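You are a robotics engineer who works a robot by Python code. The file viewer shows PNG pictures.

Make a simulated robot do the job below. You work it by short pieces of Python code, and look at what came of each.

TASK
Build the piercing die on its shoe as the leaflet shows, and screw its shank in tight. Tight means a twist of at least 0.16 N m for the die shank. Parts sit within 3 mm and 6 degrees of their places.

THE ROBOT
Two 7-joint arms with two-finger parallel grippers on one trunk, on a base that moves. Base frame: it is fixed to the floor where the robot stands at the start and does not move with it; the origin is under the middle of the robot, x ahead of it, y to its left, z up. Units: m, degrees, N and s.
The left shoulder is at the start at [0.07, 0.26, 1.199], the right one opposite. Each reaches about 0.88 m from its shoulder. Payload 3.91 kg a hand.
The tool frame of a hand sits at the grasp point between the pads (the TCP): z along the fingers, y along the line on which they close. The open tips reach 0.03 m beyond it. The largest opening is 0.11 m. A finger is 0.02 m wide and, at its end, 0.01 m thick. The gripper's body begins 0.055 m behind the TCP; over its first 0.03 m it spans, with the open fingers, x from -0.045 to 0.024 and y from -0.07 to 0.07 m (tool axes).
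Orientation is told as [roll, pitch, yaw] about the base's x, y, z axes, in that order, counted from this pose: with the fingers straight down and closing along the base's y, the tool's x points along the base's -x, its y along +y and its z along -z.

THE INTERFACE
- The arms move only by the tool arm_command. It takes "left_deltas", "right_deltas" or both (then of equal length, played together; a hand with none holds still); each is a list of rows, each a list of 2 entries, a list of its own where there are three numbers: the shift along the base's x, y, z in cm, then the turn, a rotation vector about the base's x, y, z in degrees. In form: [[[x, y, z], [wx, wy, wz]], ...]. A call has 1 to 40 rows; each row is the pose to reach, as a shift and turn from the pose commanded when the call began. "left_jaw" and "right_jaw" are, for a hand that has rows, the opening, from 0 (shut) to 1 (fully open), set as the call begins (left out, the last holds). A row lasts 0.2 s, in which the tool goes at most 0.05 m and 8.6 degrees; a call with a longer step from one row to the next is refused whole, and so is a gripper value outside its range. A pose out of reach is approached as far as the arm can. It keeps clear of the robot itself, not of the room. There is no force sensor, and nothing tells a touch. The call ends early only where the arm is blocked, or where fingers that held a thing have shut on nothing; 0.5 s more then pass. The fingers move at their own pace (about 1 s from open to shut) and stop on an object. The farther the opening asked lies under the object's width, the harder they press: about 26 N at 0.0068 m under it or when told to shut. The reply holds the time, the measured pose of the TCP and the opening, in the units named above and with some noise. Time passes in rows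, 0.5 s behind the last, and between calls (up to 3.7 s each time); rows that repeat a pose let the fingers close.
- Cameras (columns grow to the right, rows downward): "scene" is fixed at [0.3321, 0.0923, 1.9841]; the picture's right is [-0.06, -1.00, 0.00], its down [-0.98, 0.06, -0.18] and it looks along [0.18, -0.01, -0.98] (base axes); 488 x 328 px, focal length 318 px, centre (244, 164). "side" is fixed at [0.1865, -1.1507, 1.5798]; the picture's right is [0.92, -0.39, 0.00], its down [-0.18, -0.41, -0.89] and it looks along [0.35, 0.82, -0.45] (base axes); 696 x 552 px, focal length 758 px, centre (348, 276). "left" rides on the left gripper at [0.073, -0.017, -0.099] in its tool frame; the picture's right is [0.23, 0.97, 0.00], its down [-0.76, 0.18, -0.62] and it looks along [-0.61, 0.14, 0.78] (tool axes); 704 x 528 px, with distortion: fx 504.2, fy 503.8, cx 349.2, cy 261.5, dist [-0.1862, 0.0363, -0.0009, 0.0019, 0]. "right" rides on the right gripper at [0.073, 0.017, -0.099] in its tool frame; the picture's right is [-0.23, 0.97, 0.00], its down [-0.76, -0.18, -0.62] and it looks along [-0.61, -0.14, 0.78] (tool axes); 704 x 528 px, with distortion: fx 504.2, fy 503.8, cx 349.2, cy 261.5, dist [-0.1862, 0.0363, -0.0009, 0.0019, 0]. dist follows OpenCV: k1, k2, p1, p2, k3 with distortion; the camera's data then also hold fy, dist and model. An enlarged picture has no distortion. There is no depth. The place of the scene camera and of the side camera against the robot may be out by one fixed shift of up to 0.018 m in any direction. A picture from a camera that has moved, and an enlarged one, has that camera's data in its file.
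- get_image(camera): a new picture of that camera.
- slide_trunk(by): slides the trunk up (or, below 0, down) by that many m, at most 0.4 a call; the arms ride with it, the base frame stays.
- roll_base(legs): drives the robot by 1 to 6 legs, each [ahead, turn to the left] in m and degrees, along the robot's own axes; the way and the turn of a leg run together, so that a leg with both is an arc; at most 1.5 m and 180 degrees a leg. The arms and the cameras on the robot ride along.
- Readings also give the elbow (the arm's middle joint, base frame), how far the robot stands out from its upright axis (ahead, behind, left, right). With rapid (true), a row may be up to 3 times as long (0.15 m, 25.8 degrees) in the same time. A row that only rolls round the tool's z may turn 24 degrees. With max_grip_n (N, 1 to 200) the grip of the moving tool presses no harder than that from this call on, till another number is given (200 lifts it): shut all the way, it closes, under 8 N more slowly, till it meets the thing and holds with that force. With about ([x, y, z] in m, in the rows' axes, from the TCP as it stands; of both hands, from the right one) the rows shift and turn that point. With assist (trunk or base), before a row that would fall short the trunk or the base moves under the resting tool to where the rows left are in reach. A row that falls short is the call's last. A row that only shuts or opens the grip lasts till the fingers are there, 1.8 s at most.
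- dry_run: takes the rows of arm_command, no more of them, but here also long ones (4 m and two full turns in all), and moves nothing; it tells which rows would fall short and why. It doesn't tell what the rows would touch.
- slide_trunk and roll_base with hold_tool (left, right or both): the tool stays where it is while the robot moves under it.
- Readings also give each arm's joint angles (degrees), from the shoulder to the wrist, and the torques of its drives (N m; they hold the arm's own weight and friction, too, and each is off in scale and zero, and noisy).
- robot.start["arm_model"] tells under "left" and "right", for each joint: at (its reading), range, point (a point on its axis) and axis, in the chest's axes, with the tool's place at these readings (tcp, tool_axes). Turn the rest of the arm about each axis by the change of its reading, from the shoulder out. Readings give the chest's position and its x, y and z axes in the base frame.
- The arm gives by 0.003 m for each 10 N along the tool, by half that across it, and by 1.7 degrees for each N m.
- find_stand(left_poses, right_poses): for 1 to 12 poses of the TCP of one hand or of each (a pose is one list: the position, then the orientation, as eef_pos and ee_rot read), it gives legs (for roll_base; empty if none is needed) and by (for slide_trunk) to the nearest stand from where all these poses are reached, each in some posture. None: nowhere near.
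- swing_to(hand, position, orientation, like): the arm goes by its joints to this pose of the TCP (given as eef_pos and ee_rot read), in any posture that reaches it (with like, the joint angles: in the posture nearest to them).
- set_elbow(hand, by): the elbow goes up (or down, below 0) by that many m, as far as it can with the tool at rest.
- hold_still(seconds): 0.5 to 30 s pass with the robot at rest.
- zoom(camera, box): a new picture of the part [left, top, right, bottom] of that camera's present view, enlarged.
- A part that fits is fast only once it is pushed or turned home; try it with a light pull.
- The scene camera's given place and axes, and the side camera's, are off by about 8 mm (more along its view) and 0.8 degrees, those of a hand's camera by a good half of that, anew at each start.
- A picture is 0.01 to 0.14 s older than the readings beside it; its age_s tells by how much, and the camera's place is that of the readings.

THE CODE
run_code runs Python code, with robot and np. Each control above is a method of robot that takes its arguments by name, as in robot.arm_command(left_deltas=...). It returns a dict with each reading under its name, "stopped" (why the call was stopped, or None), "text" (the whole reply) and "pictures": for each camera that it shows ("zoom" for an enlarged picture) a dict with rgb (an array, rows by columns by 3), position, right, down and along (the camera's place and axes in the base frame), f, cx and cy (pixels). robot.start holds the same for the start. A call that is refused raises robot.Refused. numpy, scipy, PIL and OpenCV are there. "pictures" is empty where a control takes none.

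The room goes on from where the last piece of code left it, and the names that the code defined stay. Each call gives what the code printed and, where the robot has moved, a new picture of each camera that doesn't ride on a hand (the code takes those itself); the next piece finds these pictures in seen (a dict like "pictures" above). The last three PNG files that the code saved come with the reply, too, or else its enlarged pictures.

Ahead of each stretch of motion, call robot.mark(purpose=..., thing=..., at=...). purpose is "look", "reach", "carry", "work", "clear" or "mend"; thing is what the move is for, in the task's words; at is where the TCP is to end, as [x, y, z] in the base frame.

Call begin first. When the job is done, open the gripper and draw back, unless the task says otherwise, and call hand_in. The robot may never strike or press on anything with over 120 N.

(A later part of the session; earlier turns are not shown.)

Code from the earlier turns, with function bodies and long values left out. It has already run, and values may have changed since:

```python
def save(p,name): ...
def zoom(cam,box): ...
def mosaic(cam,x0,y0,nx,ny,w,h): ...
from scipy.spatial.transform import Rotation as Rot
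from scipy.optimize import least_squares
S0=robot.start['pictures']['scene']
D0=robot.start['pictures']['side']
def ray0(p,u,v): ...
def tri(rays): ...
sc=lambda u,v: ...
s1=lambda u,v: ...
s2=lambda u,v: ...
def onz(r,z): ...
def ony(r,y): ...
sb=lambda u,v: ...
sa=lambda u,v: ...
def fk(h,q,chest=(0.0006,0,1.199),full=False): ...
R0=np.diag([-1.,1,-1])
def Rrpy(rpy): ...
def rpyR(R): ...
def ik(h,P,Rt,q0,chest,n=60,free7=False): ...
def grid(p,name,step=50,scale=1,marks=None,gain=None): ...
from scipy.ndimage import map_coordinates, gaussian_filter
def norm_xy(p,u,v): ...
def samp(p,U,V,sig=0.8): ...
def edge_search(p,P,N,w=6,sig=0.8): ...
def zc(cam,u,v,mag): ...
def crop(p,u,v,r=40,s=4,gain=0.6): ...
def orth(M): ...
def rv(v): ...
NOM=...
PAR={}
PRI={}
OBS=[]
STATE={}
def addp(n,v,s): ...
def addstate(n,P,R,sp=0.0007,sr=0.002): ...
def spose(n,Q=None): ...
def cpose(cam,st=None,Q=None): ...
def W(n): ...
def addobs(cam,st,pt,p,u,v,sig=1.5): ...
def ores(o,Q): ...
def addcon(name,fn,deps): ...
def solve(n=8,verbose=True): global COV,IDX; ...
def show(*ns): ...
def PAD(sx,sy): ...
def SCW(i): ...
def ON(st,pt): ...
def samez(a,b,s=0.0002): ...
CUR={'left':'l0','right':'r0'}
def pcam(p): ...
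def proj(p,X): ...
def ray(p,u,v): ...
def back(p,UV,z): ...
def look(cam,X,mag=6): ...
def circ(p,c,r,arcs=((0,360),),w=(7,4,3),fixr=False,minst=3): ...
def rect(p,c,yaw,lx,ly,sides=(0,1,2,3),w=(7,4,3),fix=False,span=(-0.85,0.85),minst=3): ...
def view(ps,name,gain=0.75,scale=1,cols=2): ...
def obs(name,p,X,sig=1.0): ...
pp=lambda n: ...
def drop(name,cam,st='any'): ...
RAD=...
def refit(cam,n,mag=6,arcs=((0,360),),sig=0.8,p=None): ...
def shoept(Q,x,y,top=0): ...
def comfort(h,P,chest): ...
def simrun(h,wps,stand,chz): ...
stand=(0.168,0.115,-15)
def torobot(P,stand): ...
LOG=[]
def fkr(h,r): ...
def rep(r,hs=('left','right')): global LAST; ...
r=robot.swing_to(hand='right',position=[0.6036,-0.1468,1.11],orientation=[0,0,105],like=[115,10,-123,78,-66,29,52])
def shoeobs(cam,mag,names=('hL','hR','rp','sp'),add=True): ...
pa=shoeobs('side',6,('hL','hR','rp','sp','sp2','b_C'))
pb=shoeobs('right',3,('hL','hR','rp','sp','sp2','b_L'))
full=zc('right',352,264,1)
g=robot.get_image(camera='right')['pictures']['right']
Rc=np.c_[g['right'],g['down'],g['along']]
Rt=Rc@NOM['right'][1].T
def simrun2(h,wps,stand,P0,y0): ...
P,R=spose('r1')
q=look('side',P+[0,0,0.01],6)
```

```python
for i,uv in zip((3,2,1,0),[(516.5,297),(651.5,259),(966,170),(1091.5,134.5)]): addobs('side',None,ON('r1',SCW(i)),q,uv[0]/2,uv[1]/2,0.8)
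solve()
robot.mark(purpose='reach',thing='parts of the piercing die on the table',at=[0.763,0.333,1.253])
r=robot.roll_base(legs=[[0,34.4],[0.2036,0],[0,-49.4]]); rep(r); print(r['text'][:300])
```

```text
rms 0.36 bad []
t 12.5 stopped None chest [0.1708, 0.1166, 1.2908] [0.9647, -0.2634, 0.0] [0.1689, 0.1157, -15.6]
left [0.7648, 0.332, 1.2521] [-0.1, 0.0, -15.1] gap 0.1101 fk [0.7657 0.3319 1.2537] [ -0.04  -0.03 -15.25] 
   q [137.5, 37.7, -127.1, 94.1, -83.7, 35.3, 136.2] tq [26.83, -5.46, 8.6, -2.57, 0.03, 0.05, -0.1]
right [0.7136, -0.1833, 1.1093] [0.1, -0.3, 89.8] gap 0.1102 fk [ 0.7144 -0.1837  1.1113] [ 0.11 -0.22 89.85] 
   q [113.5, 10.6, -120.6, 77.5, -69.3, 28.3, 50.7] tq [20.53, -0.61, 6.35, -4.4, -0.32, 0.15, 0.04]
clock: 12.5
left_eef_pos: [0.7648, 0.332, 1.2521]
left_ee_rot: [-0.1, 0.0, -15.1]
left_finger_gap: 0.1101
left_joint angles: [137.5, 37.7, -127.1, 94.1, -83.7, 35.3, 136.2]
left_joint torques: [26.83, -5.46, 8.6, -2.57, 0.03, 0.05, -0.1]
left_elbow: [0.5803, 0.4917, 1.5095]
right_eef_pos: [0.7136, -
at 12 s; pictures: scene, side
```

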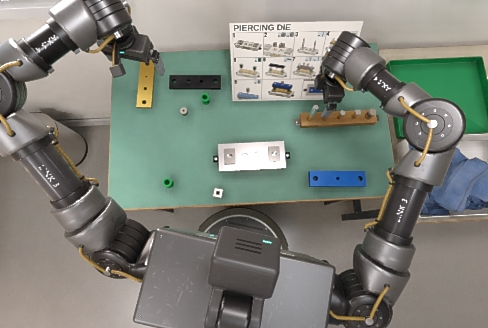

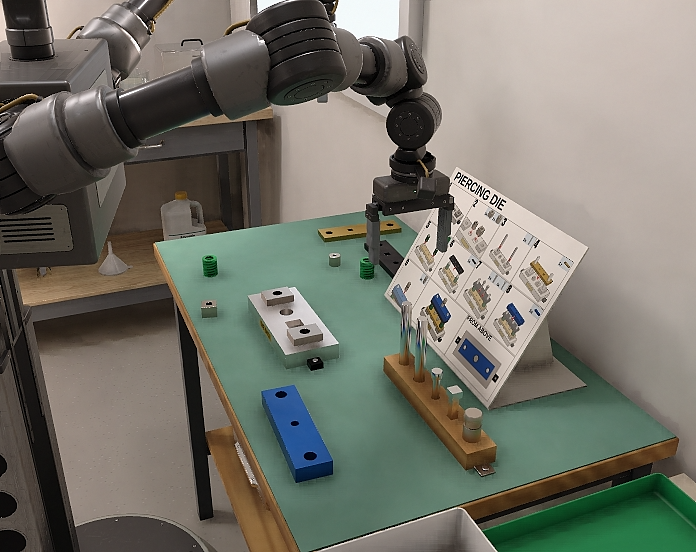

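```python
addstate('l2',[0.7648,0.3318,1.2530],Rrpy([0,0,-15.15]),[0.004,0.004,0.0006],[0.0012,0.0012,0.01]); CUR['left']='l2'
addstate('r2',[0.7134,-0.1838,1.1100],Rrpy([0.05,-0.15,89.8]),[0.004,0.004,0.0006],[0.0015,0.0015,0.01]); CUR['right']='r2'
def fullview(h):
    p=zc(h,352,264,1);p['st']=CUR[h];p['mk']=[proj(p,PAR[n])[0] for n in PAR if n.startswith('p_')];return p
def screwobs(h,add=True):
    st=CUR[h];P,R=spose(st); q=look('side',P+[0,0,0.02],6); g=gaussian_filter(q['rgb'].astype(float).mean(2),0.7)
    Y,X=np.mgrid[:g.shape[0],:g.shape[1]]
    for i in range(4):
        u0,v0=proj(q,P+R@SCW(i)[0](PAR))[0];u,v=u0,v0
        near=np.hypot(X+.5-u,Y+.5-v)<14; bright=near&(g>(np.median(g[near])+np.percentile(g[near],97))/2)
        u,v=(X[bright].min()+X[bright].max())/2+.5,(Y[bright].min()+Y[bright].max())/2+.5
        for _ in range(4):
            m=np.hypot(X+.5-u,Y+.5-v)<4.2; w=np.clip(np.percentile(g[m],65)-g[m],0,None); u,v=((X[m]+.5)*w).sum()/w.sum(),((Y[m]+.5)*w).sum()/w.sum()
        print('screw',i,round(u-u0,1),round(v-v0,1),end='; '); q['mk'].append((u,v))
        if add: addobs('side',None,ON(st,SCW(i)),q,u,v,0.8)
    print(); return q
q=screwobs('right')
shoeobs('left',3,('y_far','k_L','k_rd','y_rd','y_near'))
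view([fullview('left'),fullview('right'),q,look('right',pp('p1'),2)],'a.png')
```

```text
Traceback (most recent call last):
  File "code22", line 2, in <module>
    addstate('l2',[0.7648,0.3318,1.2530],Rrpy([0,0,-15.15]),[0.004,0.004,0.0006],[0.0012,0.0012,0.01]); CUR['left']='l2'
    ~~~~~~~~^^^^^^^^^^^^^^^^^^^^^^^^^^^^^^^^^^^^^^^^^^^^^^^^^^^^^^^^^^^^^^^^^^^^^^^^^^^^^^^^^^^^^^^^^^
  File "code13", line 12, in addstate
    def addstate(n,P,R,sp=0.0007,sr=0.002): STATE[n]=(np.array(P),orth(R)); addp('s_'+n,np.zeros(6),[sp]*3+[sr]*3)
                                                                            ~~~~^^^^^^^^^^^^^^^^^^^^^^^^^^^^^^^^^^
  File "code13", line 9, in addp
    def addp(n,v,s): PAR[n]=np.array(v,float).ravel().copy(); PRI[n]=(PAR[n].copy(),np.ones(len(PAR[n]))*np.array(s,float))
                                                                                    ~~~~~~~~~~~~~~~~~~~~^~~~~~~~~~~~~~~~~~
ValueError: operands could not be broadcast together with shapes (6,) (6,3)
at 12 s; pictures: none, as the robot has not moved
```

```python
def addstate(n,P,R,sp=0.0007,sr=0.002): STATE[n]=(np.array(P,float),orth(R)); addp('s_'+n,np.zeros(6),np.r_[np.ones(3)*sp,np.ones(3)*sr])
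addstate('l2',[0.7648,0.3318,1.2530],Rrpy([0,0,-15.15]),[0.004,0.004,0.0006],[0.0012,0.0012,0.01]); CUR['left']='l2'
addstate('r2',[0.7134,-0.1838,1.1100],Rrpy([0.05,-0.15,89.8]),[0.004,0.004,0.0006],[0.0015,0.0015,0.01]); CUR['right']='r2'
def fullview(h):
    p=zc(h,352,264,1);p['st']=CUR[h];p['mk']=[proj(p,PAR[n])[0] for n in PAR if n.startswith('p_')];return p
def screwobs(h,add=True):
    st=CUR[h];P,R=spose(st); q=look('side',P+[0,0,0.02],6); g=gaussian_filter(q['rgb'].astype(float).mean(2),0.7)
    Y,X=np.mgrid[:g.shape[0],:g.shape[1]]
    for i in range(4):
        u0,v0=proj(q,P+R@SCW(i)[0](PAR))[0];u,v=u0,v0
        near=np.hypot(X+.5-u,Y+.5-v)<14; bright=near&(g>(np.median(g[near])+np.percentile(g[near],97))/2)
        u,v=(X[bright].min()+X[bright].max())/2+.5,(Y[bright].min()+Y[bright].max())/2+.5
        for _ in range(4):
            m=np.hypot(X+.5-u,Y+.5-v)<4.2; w=np.clip(np.percentile(g[m],65)-g[m],0,None); u,v=((X[m]+.5)*w).sum()/w.sum(),((Y[m]+.5)*w).sum()/w.sum()
        print('screw',i,round(u-u0,1),round(v-v0,1),end='; '); q['mk'].append((u,v))
        if add: addobs('side',None,ON(st,SCW(i)),q,u,v,0.8)
    print(); return q
q=screwobs('right',False)
shoeobs('left',3,('y_far','k_L','k_rd','y_rd','y_near'),False)
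view([fullview('left'),fullview('right'),q,look('right',pp('p1'),2)],'a.png')
```

```text
screw 0 -0.2 1.7; screw 1 -0.2 1.7; screw 2 -0.6 1.9; screw 3 -0.8 1.8; 
left y_far [0.84 0.94 0.  ] 9.06 1.0
left k_L [0.94 0.32 0.  ] 9.38 0.79
left k_rd [1.12 0.48 0.  ] 6.27 0.79
left y_rd [0.74 0.91 0.  ] 4.06 1.0
left y_near [0.55 0.77 0.  ] 9.08 1.0
at 12 s; pictures: a.png
```

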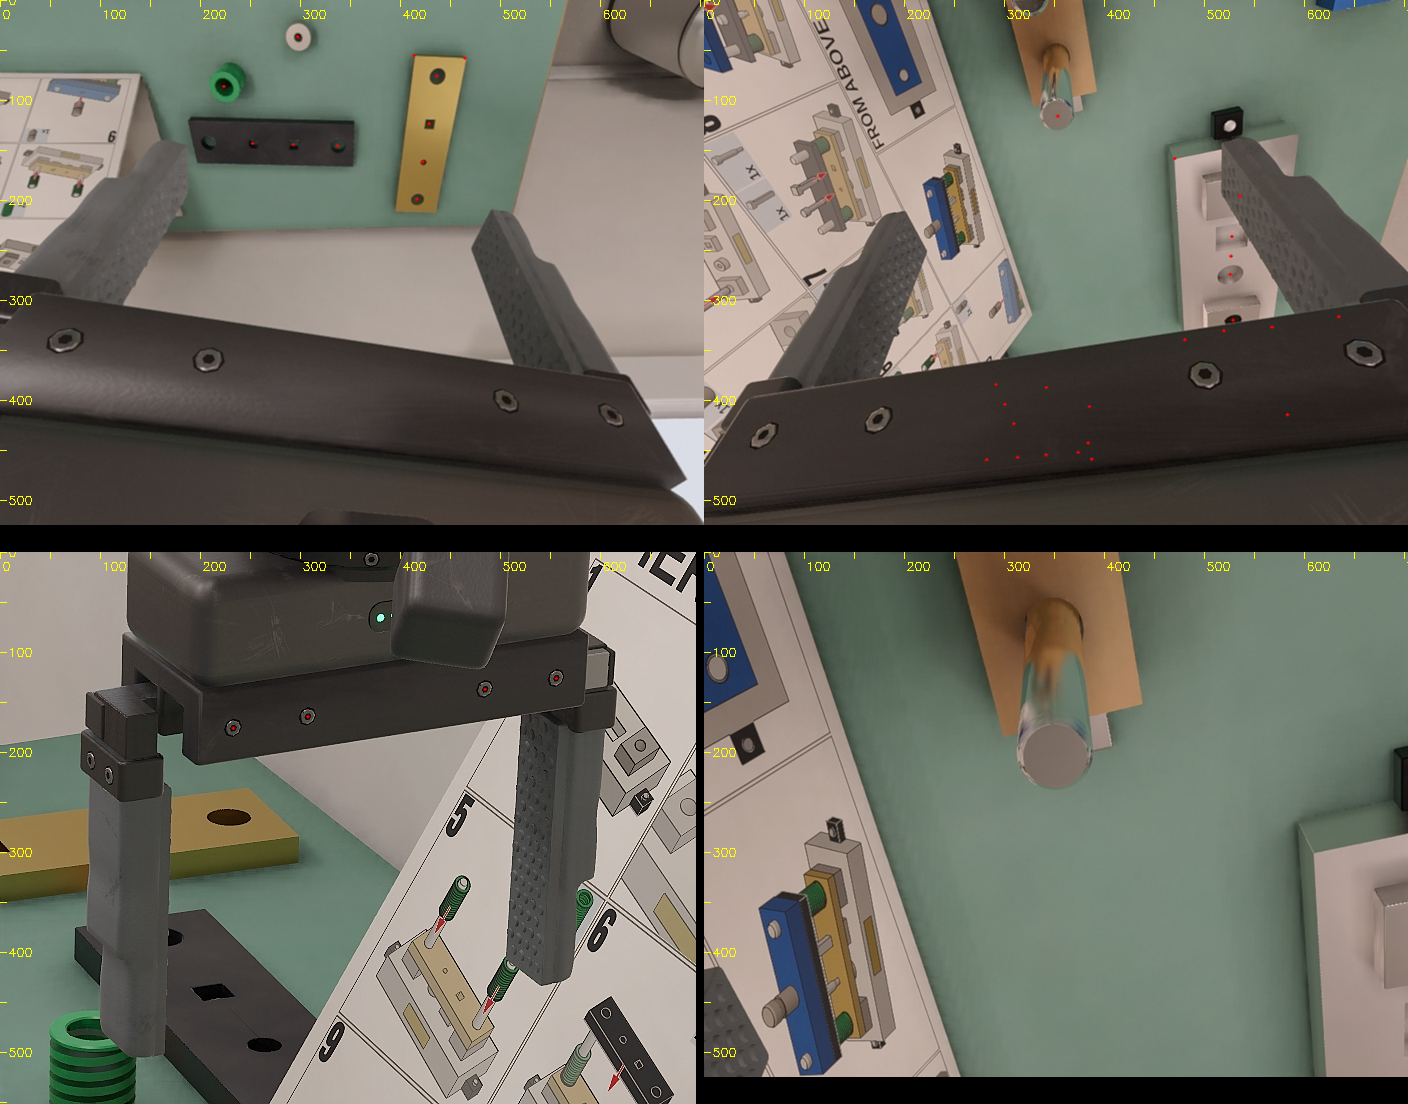

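```python
q=screwobs('right')
a=look('scene',[0.89,0.16,0.864]); c,r_,qq=circ(a,back(S0,sc(706,242),pp('k_L')[2])[0],0.0094); obs('k_R',a,c,0.8); PAR['p_k_R']=c.copy(); samez('k_L','k_R'); RAD['k_R']=0.0094
RAD.update(p1=0.007,p2=0.007,pr=0.0075,sh=0.0105,y_near=.009,y_far=.009)
shoeobs('left',3,('y_far','k_L','k_R','k_rd','y_rd','y_near','rb','sp1'))
pr_=shoeobs('right',3,('p1','rp'))
ps_=shoeobs('side',6,('p1','p2','pr','sh'))
RAD.update(p1=0.008,p2=0.008,pr=0.0085,sh=0.012)
pc_=shoeobs('scene',6,('p1','p2','pr','sh'),False)
solve(); show('s_l2','s_r2','shoe','p_rb','p_sqb','p_p1','p_p2','p_pr','p_ps','p_sh','p_y_near','p_y_far','p_k_L','p_k_R','p_b_C','p_sp1','p_sp2')
def zof(p,u,v,xy):
    o,d=ray(p,u,v); t=((np.array(xy[:2])-o[:2])@d[:2])/(d[:2]@d[:2]); return (o+t*d)[2]
print('table',zof(D0,*s2(246,1033),pp('b_NR')),zof(D0,*s2(445,986),pp('b_FR')),zof(pa[3],297,549,shoept(PAR,-.05,-.12)),zof(pa[3],612,479,pp('shoe_FR')),zof(D0,*s1(928,255),pp('y_NR')))
view([ps_[0],ps_[3],pr_[0],pc_[2]],'a.png')
```

```text
screw 0 -0.2 1.6; screw 1 -0.2 1.7; screw 2 -0.6 1.9; screw 3 -0.8 1.8; 
left y_far [0.84 0.93 0.  ] 9.06 1.0
left k_L [0.94 0.3  0.  ] 9.37 0.79
left k_R [1.19 0.27 0.  ] 9.36 0.84
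left k_rd [1.12 0.48 0.  ] 6.27 0.78
left y_rd [0.74 0.91 0.  ] 4.06 1.0
left y_near [0.56 0.77 0.  ] 9.08 1.0
left rb [0.68 0.46 0.  ] 4.35 0.96
left sp1 [0.92 0.29 0.  ] 9.73 1.0
right p1 [ 0.25 -0.39  0.  ] 7.52 0.89
right rp [0.05 0.61 0.  ] 13.21 0.96
side p1 [ 0.29 -0.39  0.  ] 7.53 0.71
side p2 [ 0.41 -0.1   0.  ] 7.54 0.68
side pr [ 0.19 -0.18  0.  ] 8.44 0.86
side sh [0.26 0.09 0.  ] 12.01 0.93
scene p1 [-0.2   0.04  0.  ] 8.57 0.71
scene p2 [ 1.6  -1.84  0.  ] 10.29 0.33
scene pr [ 0.22 -0.29  0.  ] 8.77 0.99
scene sh [0.26 0.04 0.  ] 12.03 1.0
rms 0.35 bad []
s_l2 [-0.0005 -0.0005 -0.0003  0.      0.0002 -0.0015] +- [0.0008 0.0008 0.0005 0.0012 0.0012 0.0017]
s_r2 [-0.      0.     -0.0003 -0.     -0.0002  0.0009] +- [0.0006 0.0008 0.0004 0.0011 0.0012 0.0022]
shoe [ 0.5864  0.0372  0.8796 -0.0114  0.0146] +- [0.0005 0.0005 0.0008 0.0016 0.0002]
p_rb [0.7767 0.2808 0.8733] +- [0.0008 0.0007 0.0009]
p_sqb [0.4607 0.1657 0.8733] +- [0.0006 0.0007 0.0009]
p_p1 [ 0.7141 -0.1837  0.9942] +- [0.0006 0.0007 0.0007]
p_p2 [ 0.7135 -0.2387  0.9942] +- [0.0006 0.0008 0.0007]
p_pr [ 0.7131 -0.2935  0.9292] +- [0.0007 0.0009 0.0008]
p_ps [ 0.7123 -0.3491  0.9292] +- [0.0008 0.0009 0.0008]
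p_sh [ 0.7117 -0.4039  0.9245] +- [0.0008 0.001  0.0009]
p_y_near [0.8237 0.4315 0.862 ] +- [0.0009 0.0008 0.0011]
p_y_far [0.9831 0.4193 0.862 ] +- [0.0011 0.0009 0.0011]
p_k_L [0.9016 0.3152 0.8637] +- [0.0009 0.0008 0.001 ]
p_k_R [0.892  0.1558 0.8637] +- [0.0009 0.0007 0.001 ]
p_b_C [ 0.4865 -0.2649  0.8751] +- [0.0005 0.0007 0.0008]
p_sp1 [0.8191 0.1978 0.8892] +- [0.0008 0.0007 0.0009]
p_sp2 [0.5067 0.3417 0.8892] +- [0.0007 0.0007 0.0009]
table 0.8501998336885812 0.8501106802354551 0.8494560244389843 0.8494731444355463 0.850731384585433
at 12 s; pictures: a.png
```

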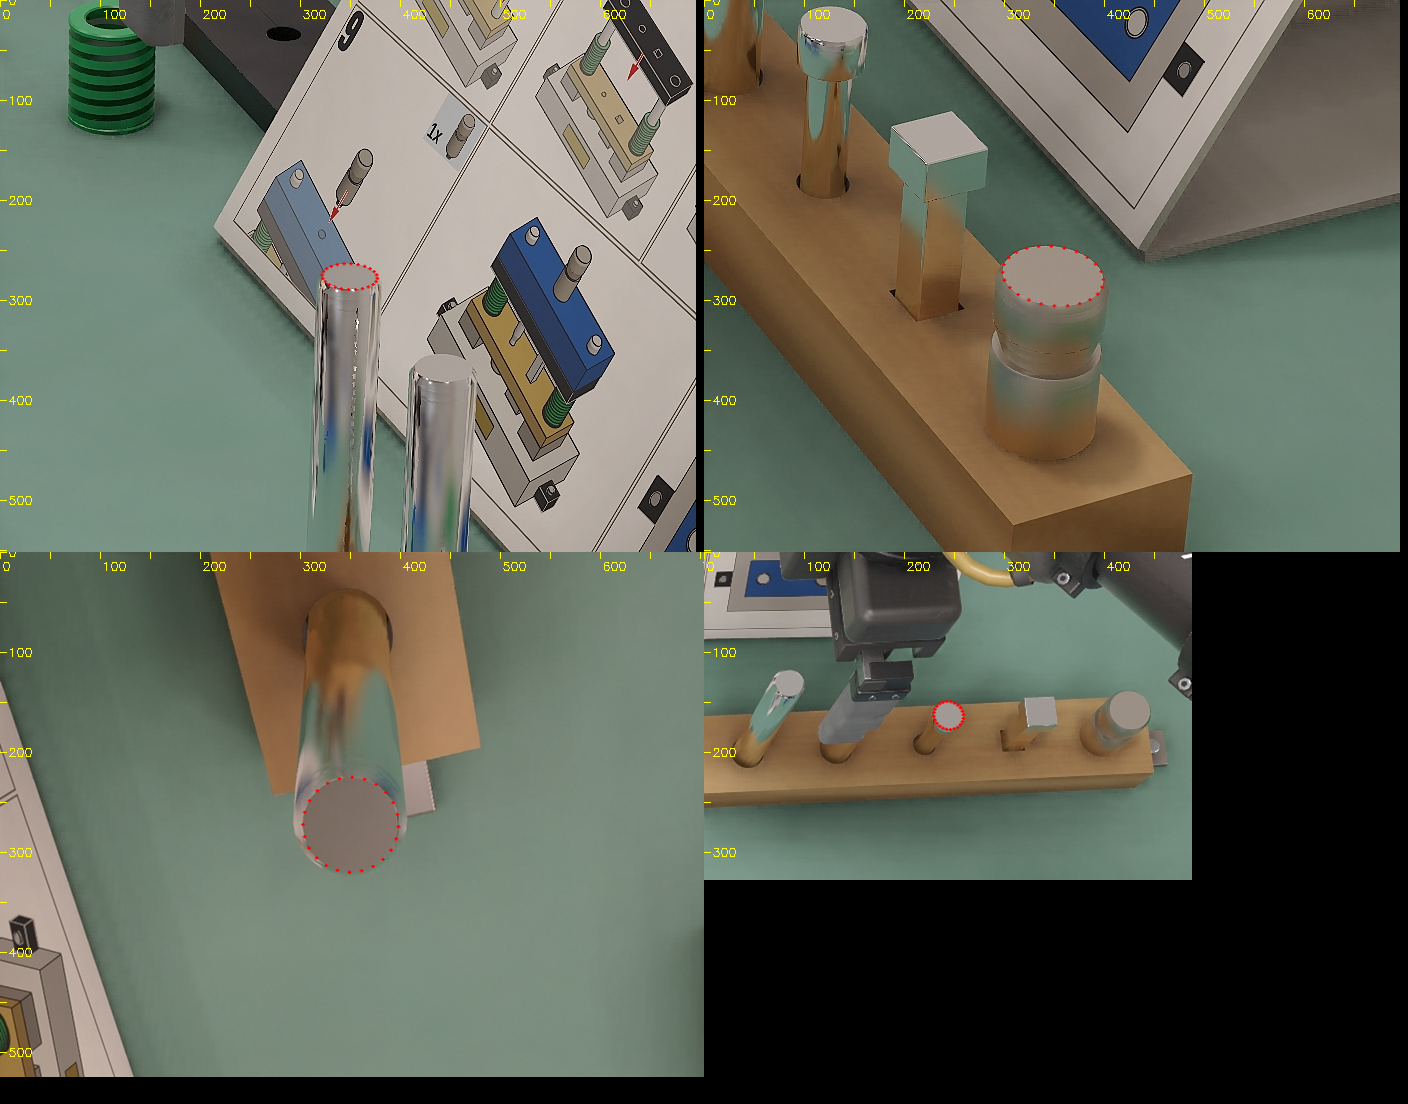

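```python
CMD={}
for h in ('left','right'):
    P,R=spose(CUR[h]); CMD[h]=np.r_[P,rpyR(R)]      # x y z roll pitch yaw (yaw unwrapped)
OFF={'left':np.zeros(3),'right':np.zeros(3)}; NST={'left':2,'right':2}
def mkrows(h,wps,smooth=0.4,wmax=38):
    c0=CMD[h].copy(); pts=[c0]; T=[0]
    for w in wps:
        c=pts[-1].copy()
        if 'p' in w: c[:3]=w['p']
        if 'd' in w: c[:3]+=w['d']
        if 'z' in w: c[2]=w['z']
        if 'yaw' in w: c[5]=w['yaw']
        if 'dyaw' in w: c[5]+=w['dyaw']
        if 'tilt' in w: c[3:5]=w['tilt']
        d=c-pts[-1]; T.append(T[-1]+max(np.linalg.norm(d[:3])/w.get('v',0.2),np.linalg.norm(d[3:])/w.get('w',wmax),w.get('t',0.02))); pts.append(c)
    pts=np.array(pts); n=int(np.ceil((T[-1]+smooth)/0.2-1e-6)); ts=np.linspace(0,T[-1]+smooth,n+1)[1:]
    out=np.array([[np.mean(np.interp(t-np.linspace(0,smooth,15),T,pts[:,k])) for k in range(6)] for t in ts])
    return out
def Rc_(c): return rv(np.radians([c[3],c[4],0]))@rv([0,0,np.radians(c[5])])@R0
for h in CMD:
    R=spose(CUR[h])[1]; t=Rot.from_matrix(R@(rv([0,0,np.radians(CMD[h][5])])@R0).T).as_rotvec(degrees=True); CMD[h][3:5]=t[:2]; CMD[h][5]+=t[2]
def torows(c0,cs): return [[[float(x) for x in (c[:3]-c0[:3])*100],[float(x) for x in Rot.from_matrix(Rc_(c)@Rc_(c0).T).as_rotvec(degrees=True)]] for c in cs]
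def newstate(h,sp=0.0006,sr=0.002):
    NST[h]+=1; n=h[0]+str(NST[h]); addstate(n,CMD[h][:3],Rc_(CMD[h]),sp,sr); CUR[h]=n
def play(paths,jaws={},quiet=False,**kw):
    n=max(len(v) for v in paths.values()); paths={h:np.vstack([v]+[v[-1:]]*(n-len(v))) for h,v in paths.items()}
    for i in range(0,n,40):
        a={h+'_deltas':torows(CMD[h],v[i:i+40]) for h,v in paths.items()}
        if i==0: a.update({h+'_jaw':float(np.clip(j/0.11,0,1)) for h,j in jaws.items() if j is not None})
        r=robot.arm_command(**a,**kw); LOG.append(r)
        if r['stopped']: print(r['text']); globals()['LAST']=r; raise RuntimeError('stopped: '+str(r['stopped']))
        for h,v in paths.items(): CMD[h]=v[i:i+40][-1].copy()
    globals()['LAST']=r
    for h in paths:
        newstate(h)
        er=Rot.from_matrix(Rrpy(r[h+'_ee_rot'])@Rc_(CMD[h]).T).as_rotvec(degrees=True)
        if not quiet: print('t',r['clock'],h,CUR[h],'cmd',CMD[h].round(4),'read-cmd mm',((np.array(r[h+'_eef_pos'])-CMD[h][:3])*1000).round(1),er.round(1),'fk',((fkr(h,r)[0]-CMD[h][:3])*1000).round(1),'gap',r[h+'_finger_gap'],'\n   q',r[h+'_joint angles'],'tq',r[h+'_joint torques'],'chest',r['chest position'][2])
    return r
def go(h,*wps,jaw=None,smooth=0.4,**kw): return play({h:mkrows(h,wps,smooth)},{h:jaw},**kw)
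def grip(h,jaw,**kw): return play({h:CMD[h][None]},{h:jaw},**kw)
print(CMD)
SY=float(np.degrees(PAR['shoe'][3]))
t=pp('rb'); robot.mark(purpose='reach',thing='round die button',at=[t[0],t[1],0.895])
r=go('left',dict(p=[t[0],t[1],0.96],yaw=-90+SY,tilt=[0,0]),dict(z=0.92,v=0.1),jaw=0.045)
shoeobs('left',3,('rb','sp1','k_R'))
solve(); show('s_'+CUR['left'],'c_left','p_rb'); view([fullview('left'),look('side',t+[0,0,0.03])],'a.png')
```

```text
{'left': array([  0.7643,   0.3313,   1.2527,   0.0021,   0.0112, -15.2381]), 'right': array([ 0.7134, -0.1838,  1.1097,  0.1486,  0.0373, 89.8523])}
t 15.6 left l3 cmd [  0.7767   0.2808   0.92     0.       0.     -90.6545] read-cmd mm [-0.1 -0.1 -1.4] [ 0.1 -0.2  0.2] fk [-0.4 -1.1 -1.3] gap 0.0447 
   q [96.2, 35.0, -125.2, 91.5, -58.4, 4.2, 70.8] tq [32.98, -0.34, 9.07, -0.76, 0.04, -0.04, -0.02] chest 1.2883
left rb [-0.67  0.92  0.  ] 4.3 0.77
left sp1 [-1.1   0.83  0.  ] 9.89 0.32
left k_R [0. 0. 0.] 9.4 0.0
rms 0.36 bad []
s_l3 [ 0.0003 -0.0003  0.0002 -0.0001 -0.0001 -0.    ] +- [0.0005 0.0005 0.0006 0.002  0.002  0.002 ]
c_left [ 0.0069  0.001  -0.0055 -0.0063 -0.0029 -0.0031] +- [0.0003 0.0002 0.0006 0.0009 0.0016 0.0012]
p_rb [0.7764 0.2812 0.873 ] +- [0.0005 0.0005 0.0008]
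at 16 s; pictures: scene, side, a.png
```

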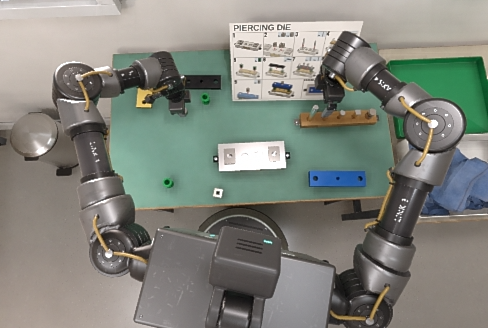

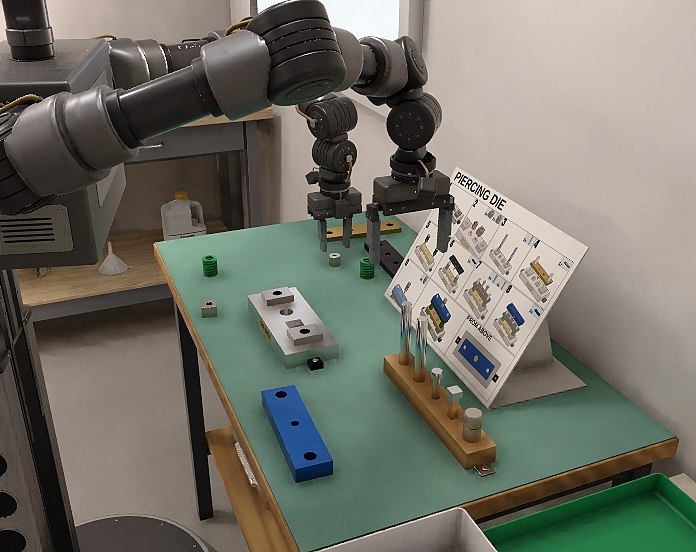

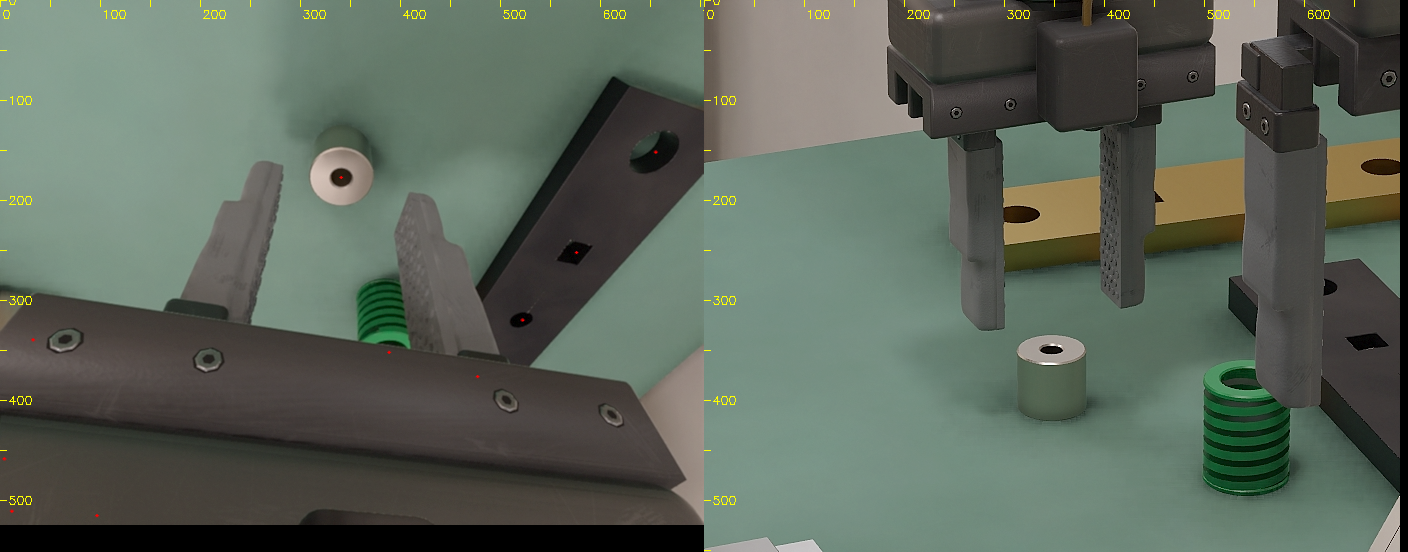

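```python
addp('screwB',[-0.0231],[0.001])
def SCB(i): return (lambda Q:np.r_[Q['screwB'][0],SCW(i)[0](Q)[1:]],['screw','screwB'],'screwB%d'%i)
addcon('sym',lambda Q:(Q['screwB'][0]+Q['screw'][0])/0.0002,['screw','screwB'])
def screwobs(h,add=True,ids=None,rad=11):
    st=CUR[h];P,R=spose(st); q=look('side',P+[0,0,0.01],6); g=gaussian_filter(q['rgb'].astype(float).mean(2),0.6)
    front=(R[:,0]@(cpose('side')[0]-P))>0; F=SCW if front else SCB
    Y,X=np.mgrid[:g.shape[0],:g.shape[1]]; s=q['f']/np.linalg.norm(cpose('side')[0]-P)/1000
    for i in (ids or (range(4) if front else (0,1,3))):
        C=P+R@F(i)[0](PAR); u0,v0=proj(q,C)[0]; a=np.linspace(0,2*np.pi,24,endpoint=False)
        ring=lambda r:proj(q,C+r*(np.outer(np.cos(a),R[:,1])+np.outer(np.sin(a),R[:,2])))-[u0,v0]
        d=np.arange(-7,7.01,0.2);U,V=np.meshgrid(u0+d,v0+d)
        val=lambda r:np.mean([map_coordinates(np.sqrt(g),[V+o[1]-.5,U+o[0]-.5],order=1) for o in ring(r)],0)
        sc_=val(0.0016)-0.7*val(0.0005)-0.3*val(0.0024); k=np.unravel_index(sc_.argmax(),sc_.shape);u,v=U[k],V[k]
        print('screw',i,round(u-u0,1),round(v-v0,1),'q',round(sc_.max(),1),end='; '); q['mk'].append((u,v))
        if add and sc_.max()>1.2: addobs('side',None,ON(st,F(i)),q,u,v,0.8)
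    print(); return q
q=screwobs('left'); ps=shoeobs('left',3,('k_L','k_rd'))
p=look('left',pp('rb'),3); c,r_,qq=circ(p,pp('rb'),0.0122); print(c-pp('rb'),r_,qq)
solve(); show('s_l3','c_left','p_rb','screwB','screw'); view([q,p],'a.png')
```

```text
screw 0 -0.2 -0.2 q 3.7; screw 1 -0.4 -0.4 q 3.3; screw 3 0.0 -1.0 q 3.4; 
left k_L [-0.65 -0.46  0.  ] 9.45 0.89
left k_rd [-0.84 -0.14  0.  ] 6.3 0.93
[ 0. -0.  0.] 0.012846041692417223 0.7526552287581699
rms 0.36 bad []
s_l3 [ 0.0003 -0.0001  0.0004  0.0003 -0.0016  0.0015] +- [0.0005 0.0004 0.0004 0.0018 0.0013 0.0015]
c_left [ 0.0069  0.0009 -0.0057 -0.0066 -0.0027 -0.0035] +- [0.0003 0.0002 0.0005 0.0009 0.0014 0.0011]
p_rb [0.7765 0.2812 0.8728] +- [0.0005 0.0004 0.0007]
screwB [-0.0233] +- [0.0003]
screw [ 0.0233  0.0459  0.0252 -0.0637  0.    ] +- [0.0002 0.0001 0.0001 0.0005 0.0001]
at 16 s; pictures: a.png
```

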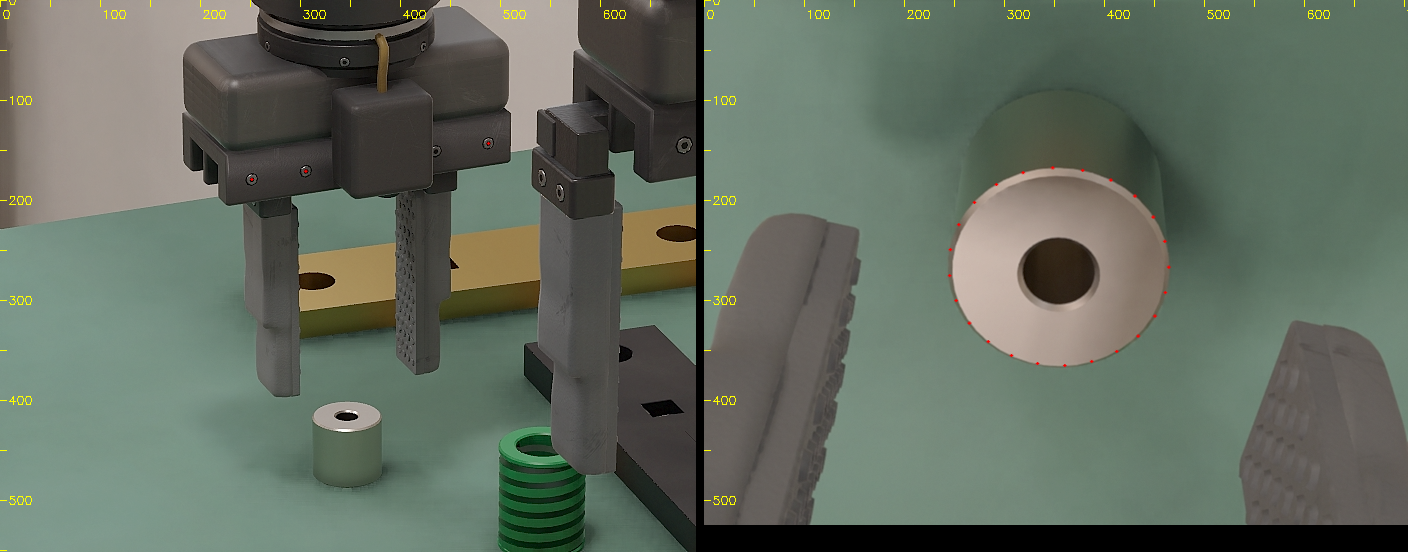

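```python
def off(h): return PAR['s_'+CUR[h]][:3].copy()
t=pp('rb')-off('left')
r=go('left',dict(p=[t[0],t[1],0.8945],v=0.07)); r=grip('left',0)
p=look('left',pp('rb'),3); c,r_,qq=circ(p,pp('rb'),0.0042); P,R=spose(CUR['left']); print('in tool',R.T@(c-P),r_,qq); rb_tool=R.T@(c-P); p0=p
t=pp('rp'); robot.mark(purpose='carry',thing='round die button',at=[t[0],t[1],0.9125])
r=go('left',dict(z=0.935,v=0.12),dict(p=[0.70,0.19,0.965]),dict(p=[t[0],t[1],0.96]),dict(z=0.9305,v=0.08))
P,R=spose(CUR['left']); X=P+R@rb_tool
p=look('left',X,3); c,r_,qq=circ(p,X,0.0042); print('in tool',R.T@(c-P),r_,qq)
s=look('side',X); print(circ(s,X,0.0042))
q=screwobs('left')
view([p0,p,fullview('left'),s],'a.png')
```

```text
t 16.7 left l4 cmd [  0.7762   0.2814   0.8945   0.       0.     -90.6545] read-cmd mm [-0.6  0.2 -0.1] [ 0.1 -0.2  0.3] fk [-0.  -1.  -0.4] gap 0.0447 
   q [93.1, 34.5, -125.3, 89.3, -56.5, 2.8, 69.7] tq [32.23, -0.41, 8.64, -0.23, 0.07, -0.05, -0.03] chest 1.2883
t 17.6 left l5 cmd [  0.7762   0.2814   0.8945   0.       0.     -90.6545] read-cmd mm [-1.1  0.2 -0.3] [ 0.1 -0.2  0.3] fk [-0.4 -1.2 -0.4] gap 0.0246 
   q [93.1, 34.5, -125.3, 89.4, -56.5, 2.7, 69.8] tq [31.92, 0.42, 7.97, -0.66, -0.08, 0.13, -0.07] chest 1.2883
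in tool [ 0.0003 -0.0001  0.0217] 0.004277958407203276 0.7394366197183099
t 20.7 left l6 cmd [  0.5865   0.0624   0.9305   0.       0.     -90.6545] read-cmd mm [-1.4 -0.4 -0.3] [ 0.1 -0.2  0.3] fk [-0.9 -0.4 -0.3] gap 0.0246 
   q [92.9, 5.3, -114.8, 110.3, -66.0, -5.6, 118.1] tq [30.09, -0.05, 8.54, -0.26, 0.06, 0.03, -0.14] chest 1.2884
in tool [ 0.0003 -0.0001  0.0217] 0.004288159820232149 0.7397260273972602
(array([0.5845, 0.0616, 0.9088]), np.float64(0.004692325607656533), 0.6982142857142857)
screw 0 -5.4 1.8 q 3.6; screw 1 -5.4 1.6 q 3.5; screw 3 -5.2 0.6 q 3.8;
at 21 s; pictures: scene, side, a.png
```

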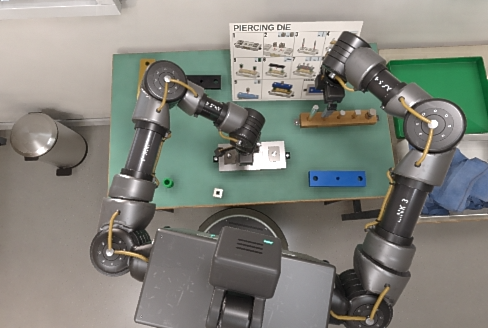

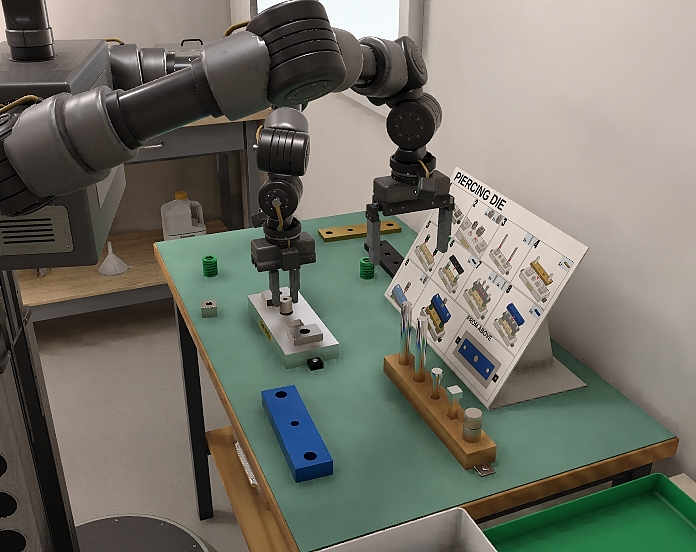

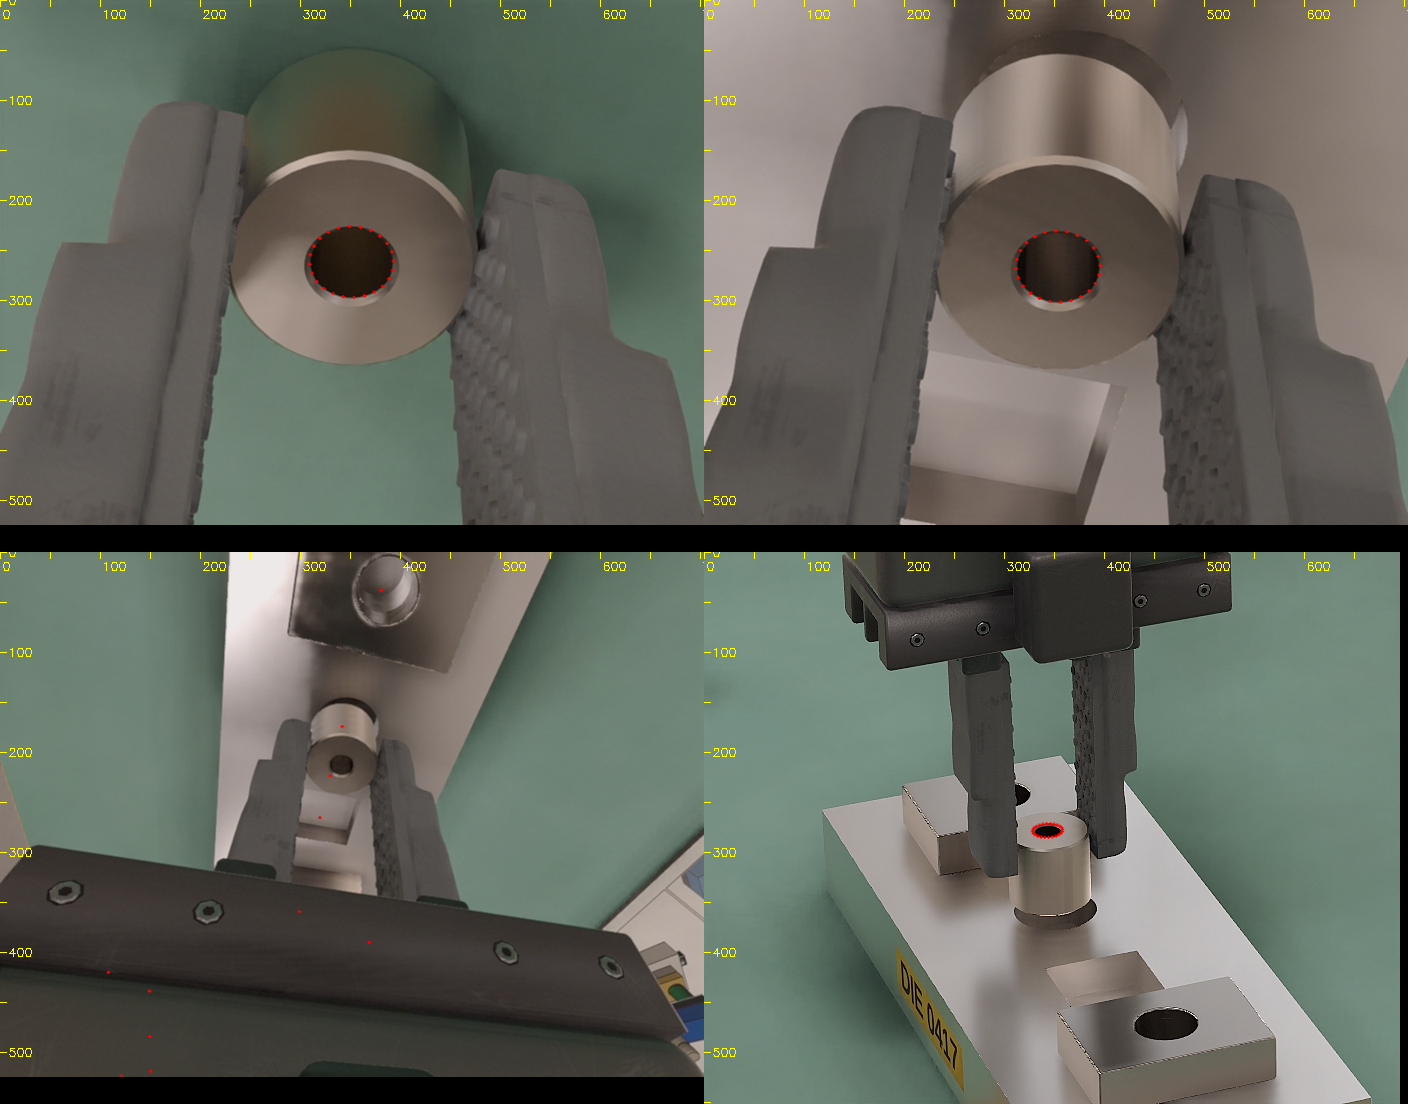

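```python
print('boss',rect(pb[1],pp('hR'),SY,0.055,0.04))
def eline(A,B,n=14,m=0.08):
    A=np.array(A,float);B=np.array(B,float);t=np.linspace(m,1-m,n)[:,None]; return np.c_[A+(B-A)*t,np.tile((B-A)/np.linalg.norm(B-A),(n,1))]
def ecirc(c,r,a0=0,a1=360,n=30):
    a=np.radians(np.linspace(a0,a1,n,endpoint=False)); return np.c_[np.array(c)+r*np.c_[np.cos(a),np.sin(a),0*a],-np.sin(a),np.cos(a),0*a]
def erect(c,yaw,lx,ly,sides=(0,1,2,3),n=12):
    Rz=rv([0,0,np.radians(yaw)]); K=[np.array(c)+Rz@[sx*lx/2,sy*ly/2,0] for sx,sy in((1,-1),(1,1),(-1,1),(-1,-1))]
    return np.vstack([eline(K[k],K[(k+1)%4],max(n,int(np.linalg.norm(K[k]-K[(k+1)%4])/0.005))) for k in sides])
def hidden(o,X,boxes):
    hid=np.zeros(len(X),bool); D=X-o
    for lo,hi in boxes:
        with np.errstate(all='ignore'): t1=(np.array(lo)-o)/D;t2=(np.array(hi)-o)/D
        a=np.minimum(t1,t2).max(1);b=np.maximum(t1,t2).min(1); hid|=(a<b)&(a<1)&(b>0)
    return hid
def gboxes(h):
    g=LAST[h+'_finger_gap']/2
    return [([-.05,-.075,-.12],[.025,.075,-.053]),([-.012,g-.002,-.06],[.012,g+.017,.032]),([-.012,-g-.017,-.06],[.012,-g+.002,.032])]
def posefit(h,E,boxes=(),mag=1.6,ws=(14,6,3),use_side=True,sp=0.0012,sr=0.002,at=None):
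    st=CUR[h];n='s_'+st; PRI[n]=(PRI[n][0],np.r_[sp,sp,sp*0.7,sr,sr,sr*1.5])
    so=[o for o in OBS if o['name'].endswith('@'+st)] if use_side else []
    def vis():
        P,R=spose(st); return ~hidden(cpose(h)[0],(E[:,:3]-P)@R,gboxes(h)+list(boxes))
    def base(v):
        PAR[n][:]=v; return np.concatenate([(v-PRI[n][0])/PRI[n][1]]+[ores(o,PAR)*0.7 for o in so])
    PAR[n][:]=least_squares(base,PAR[n].copy(),x_scale=1e-3).x
    if at is None: p=zc(h,352,264/mag,mag);p['st']=st;p['mk']=[]
    else: p=look(h,at,mag)
    for w in ws:
        e=E[vis()]; U=proj(p,e[:,:3]);T=proj(p,e[:,:3]+1e-4*e[:,3:])-U;N=np.c_[T[:,1],-T[:,0]];N/=np.linalg.norm(N,axis=1)[:,None]
        Q,s=edge_search(p,U,N,w);ok=s>2;e,Q,N=e[ok],Q[ok],N[ok]
        wt=np.ones(len(e))
        for _ in range(4):
            f=lambda v:np.r_[base(v),wt*((proj(p,e[:,:3])-Q)*N).sum(1)/2.0]
            sol=least_squares(f,PAR[n].copy(),x_scale=1e-3); PAR[n][:]=sol.x
            rr=((proj(p,e[:,:3])-Q)*N).sum(1); wt=1/np.sqrt(1+(rr/max(0.8,w/5))**2)
    p['mk']=list(proj(p,e[:,:3])[abs(rr)<1.5])
    sd=np.sqrt(np.diag(np.linalg.inv(sol.jac.T@sol.jac)))
    print('pose',st,'mm',(sol.x[:3]*1000).round(2),'deg',np.degrees(sol.x[3:]).round(2),'+-',(sd[:3]*1000).round(2),'inliers',(abs(rr)<1.5).sum(),'/',len(rr),'side res',[ores(o,PAR).round(1) for o in so][:2])
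    return p
SH=lambda x,y,z:np.r_[shoept(PAR,x,y)[:2],z]
ZS=PAR['shoe'][2];ZB=ZS+PAR['shoe'][4]
E_shoe=erect(SH(0,0,ZS),SY,0.1,0.24)
E_hL=ecirc(SH(0,.08,ZB),0.0095);E_hR=ecirc(SH(0,-.08,ZB),0.0095);E_rp=ecirc(SH(0,.025,ZS),0.01325);E_sp=erect(SH(0,-.025,ZS),SY,.0305,.0305)
E_bL=erect(SH(0,.08,ZB),SY,.055,.04);E_bR=erect(SH(0,-.08,ZB),SY,.055,.04)
p=posefit('left',np.vstack([E_shoe,E_hL,E_sp,ecirc(SH(0,.025,ZS),0.01325,40,140,10)]),[([-.013,-.013,.021],[.013,.013,.045])])
P,R=spose(CUR['left']); X=P+R@rb_tool; print('button - pocket',(X-pp('rp'))*1000)
p2=look('left',X-[0,0,.024],3); print('bottom',circ(p2,X-[0,0,0.0228],0.0125,((35,145),),fixr=True),'pocket',circ(p2,pp('rp'),0.01325,((40,140),),fixr=True))
s=look('side',X); print('side bottom',circ(s,X-[0,0,0.0228],0.0125,((190,320),),fixr=True,w=(4,3)),'pocket',circ(s,pp('rp'),0.01325,((190,340),),fixr=True,w=(4,3)))
view([p,p2,s],'a.png')
```

```text
boss (array([ 0.5858, -0.0426,  0.8939]), -0.641545938517242, array([0.055 , 0.0393]), 1.0)
pose l6 mm [-1.67  0.06 -0.17] deg [-0.04 -0.03  0.11] +- [0.08 0.11 0.15] inliers 97 / 100 side res [array([ 0.2, -0.5]), array([ 0.2, -0.4])]
button - pocket [-1.741   0.3948 29.3461]
bottom (array([0.5848, 0.063 , 0.8858]), np.float64(0.0125), 0.9565217391304348) pocket (array([0.5865, 0.0624, 0.8793]), np.float64(0.01325), 0.85)
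side bottom (array([0.584 , 0.06  , 0.8858]), np.float64(0.0125), 0.8148148148148148) pocket (array([0.5864, 0.0623, 0.8793]), np.float64(0.01325), 0.8377777777777778)
at 21 s; pictures: a.png
```

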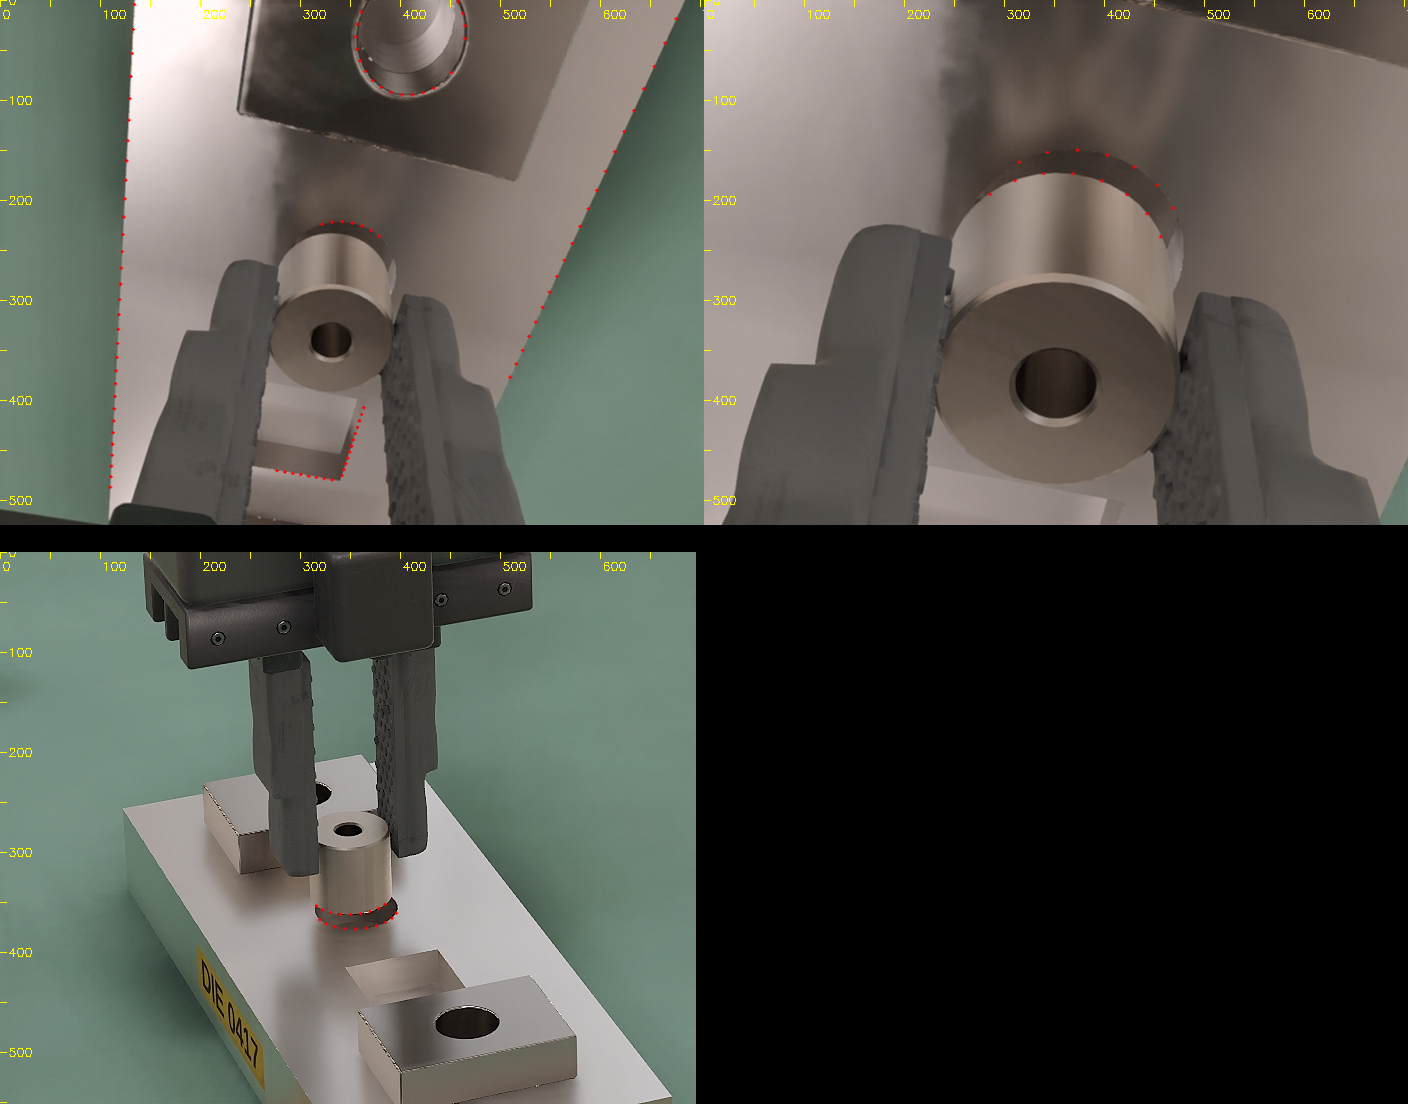

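```python
E1=np.vstack([E_shoe,E_hL,E_sp,E_bL]);B1=[([-.013,-.013,.021],[.013,.013,.045])]
r=go('left',dict(d=[0.0017,-0.0001,-0.003],v=0.03),smooth=0.2)
screwobs('left'); p=posefit('left',E1,B1); P,R=spose(CUR['left']); X=P+R@rb_tool; err=(X-pp('rp'))[:2]-[0,0.0003]; print('err',err*1000)
if np.linalg.norm(err)<0.0006:
    r=go('left',dict(d=[-err[0],-err[1],-0.002],v=0.02),dict(z=0.9118,v=0.025),smooth=0.2)
    q=screwobs('left'); p=posefit('left',E1,B1)
view([p,look('side',pp('rp'))],'a.png')
```

```text
t 21.5 left l7 cmd [  0.5882   0.0623   0.9275   0.       0.     -90.6545] read-cmd mm [ 0.3 -0.1  0.3] [ 0.1 -0.2  0.3] fk [0.8 0.1 0.3] gap 0.0246 
   q [92.7, 5.5, -115.0, 109.7, -65.8, -5.7, 117.2] tq [30.3, 0.88, 9.45, -0.49, 0.0, 0.11, 0.0] chest 1.2883
screw 0 -1.0 -0.6 q 3.8; screw 1 -1.0 -0.8 q 3.4; screw 3 -0.8 -1.4 q 3.6; 
pose l7 mm [-0.11  0.45  0.08] deg [-0.04 -0.01  0.08] +- [0.08 0.12 0.14] inliers 103 / 122 side res [array([ 0.3, -0.2]), array([ 0.3, -0. ])]
err [1.5099 0.3887]
at 21 s; pictures: scene, side, a.png
```

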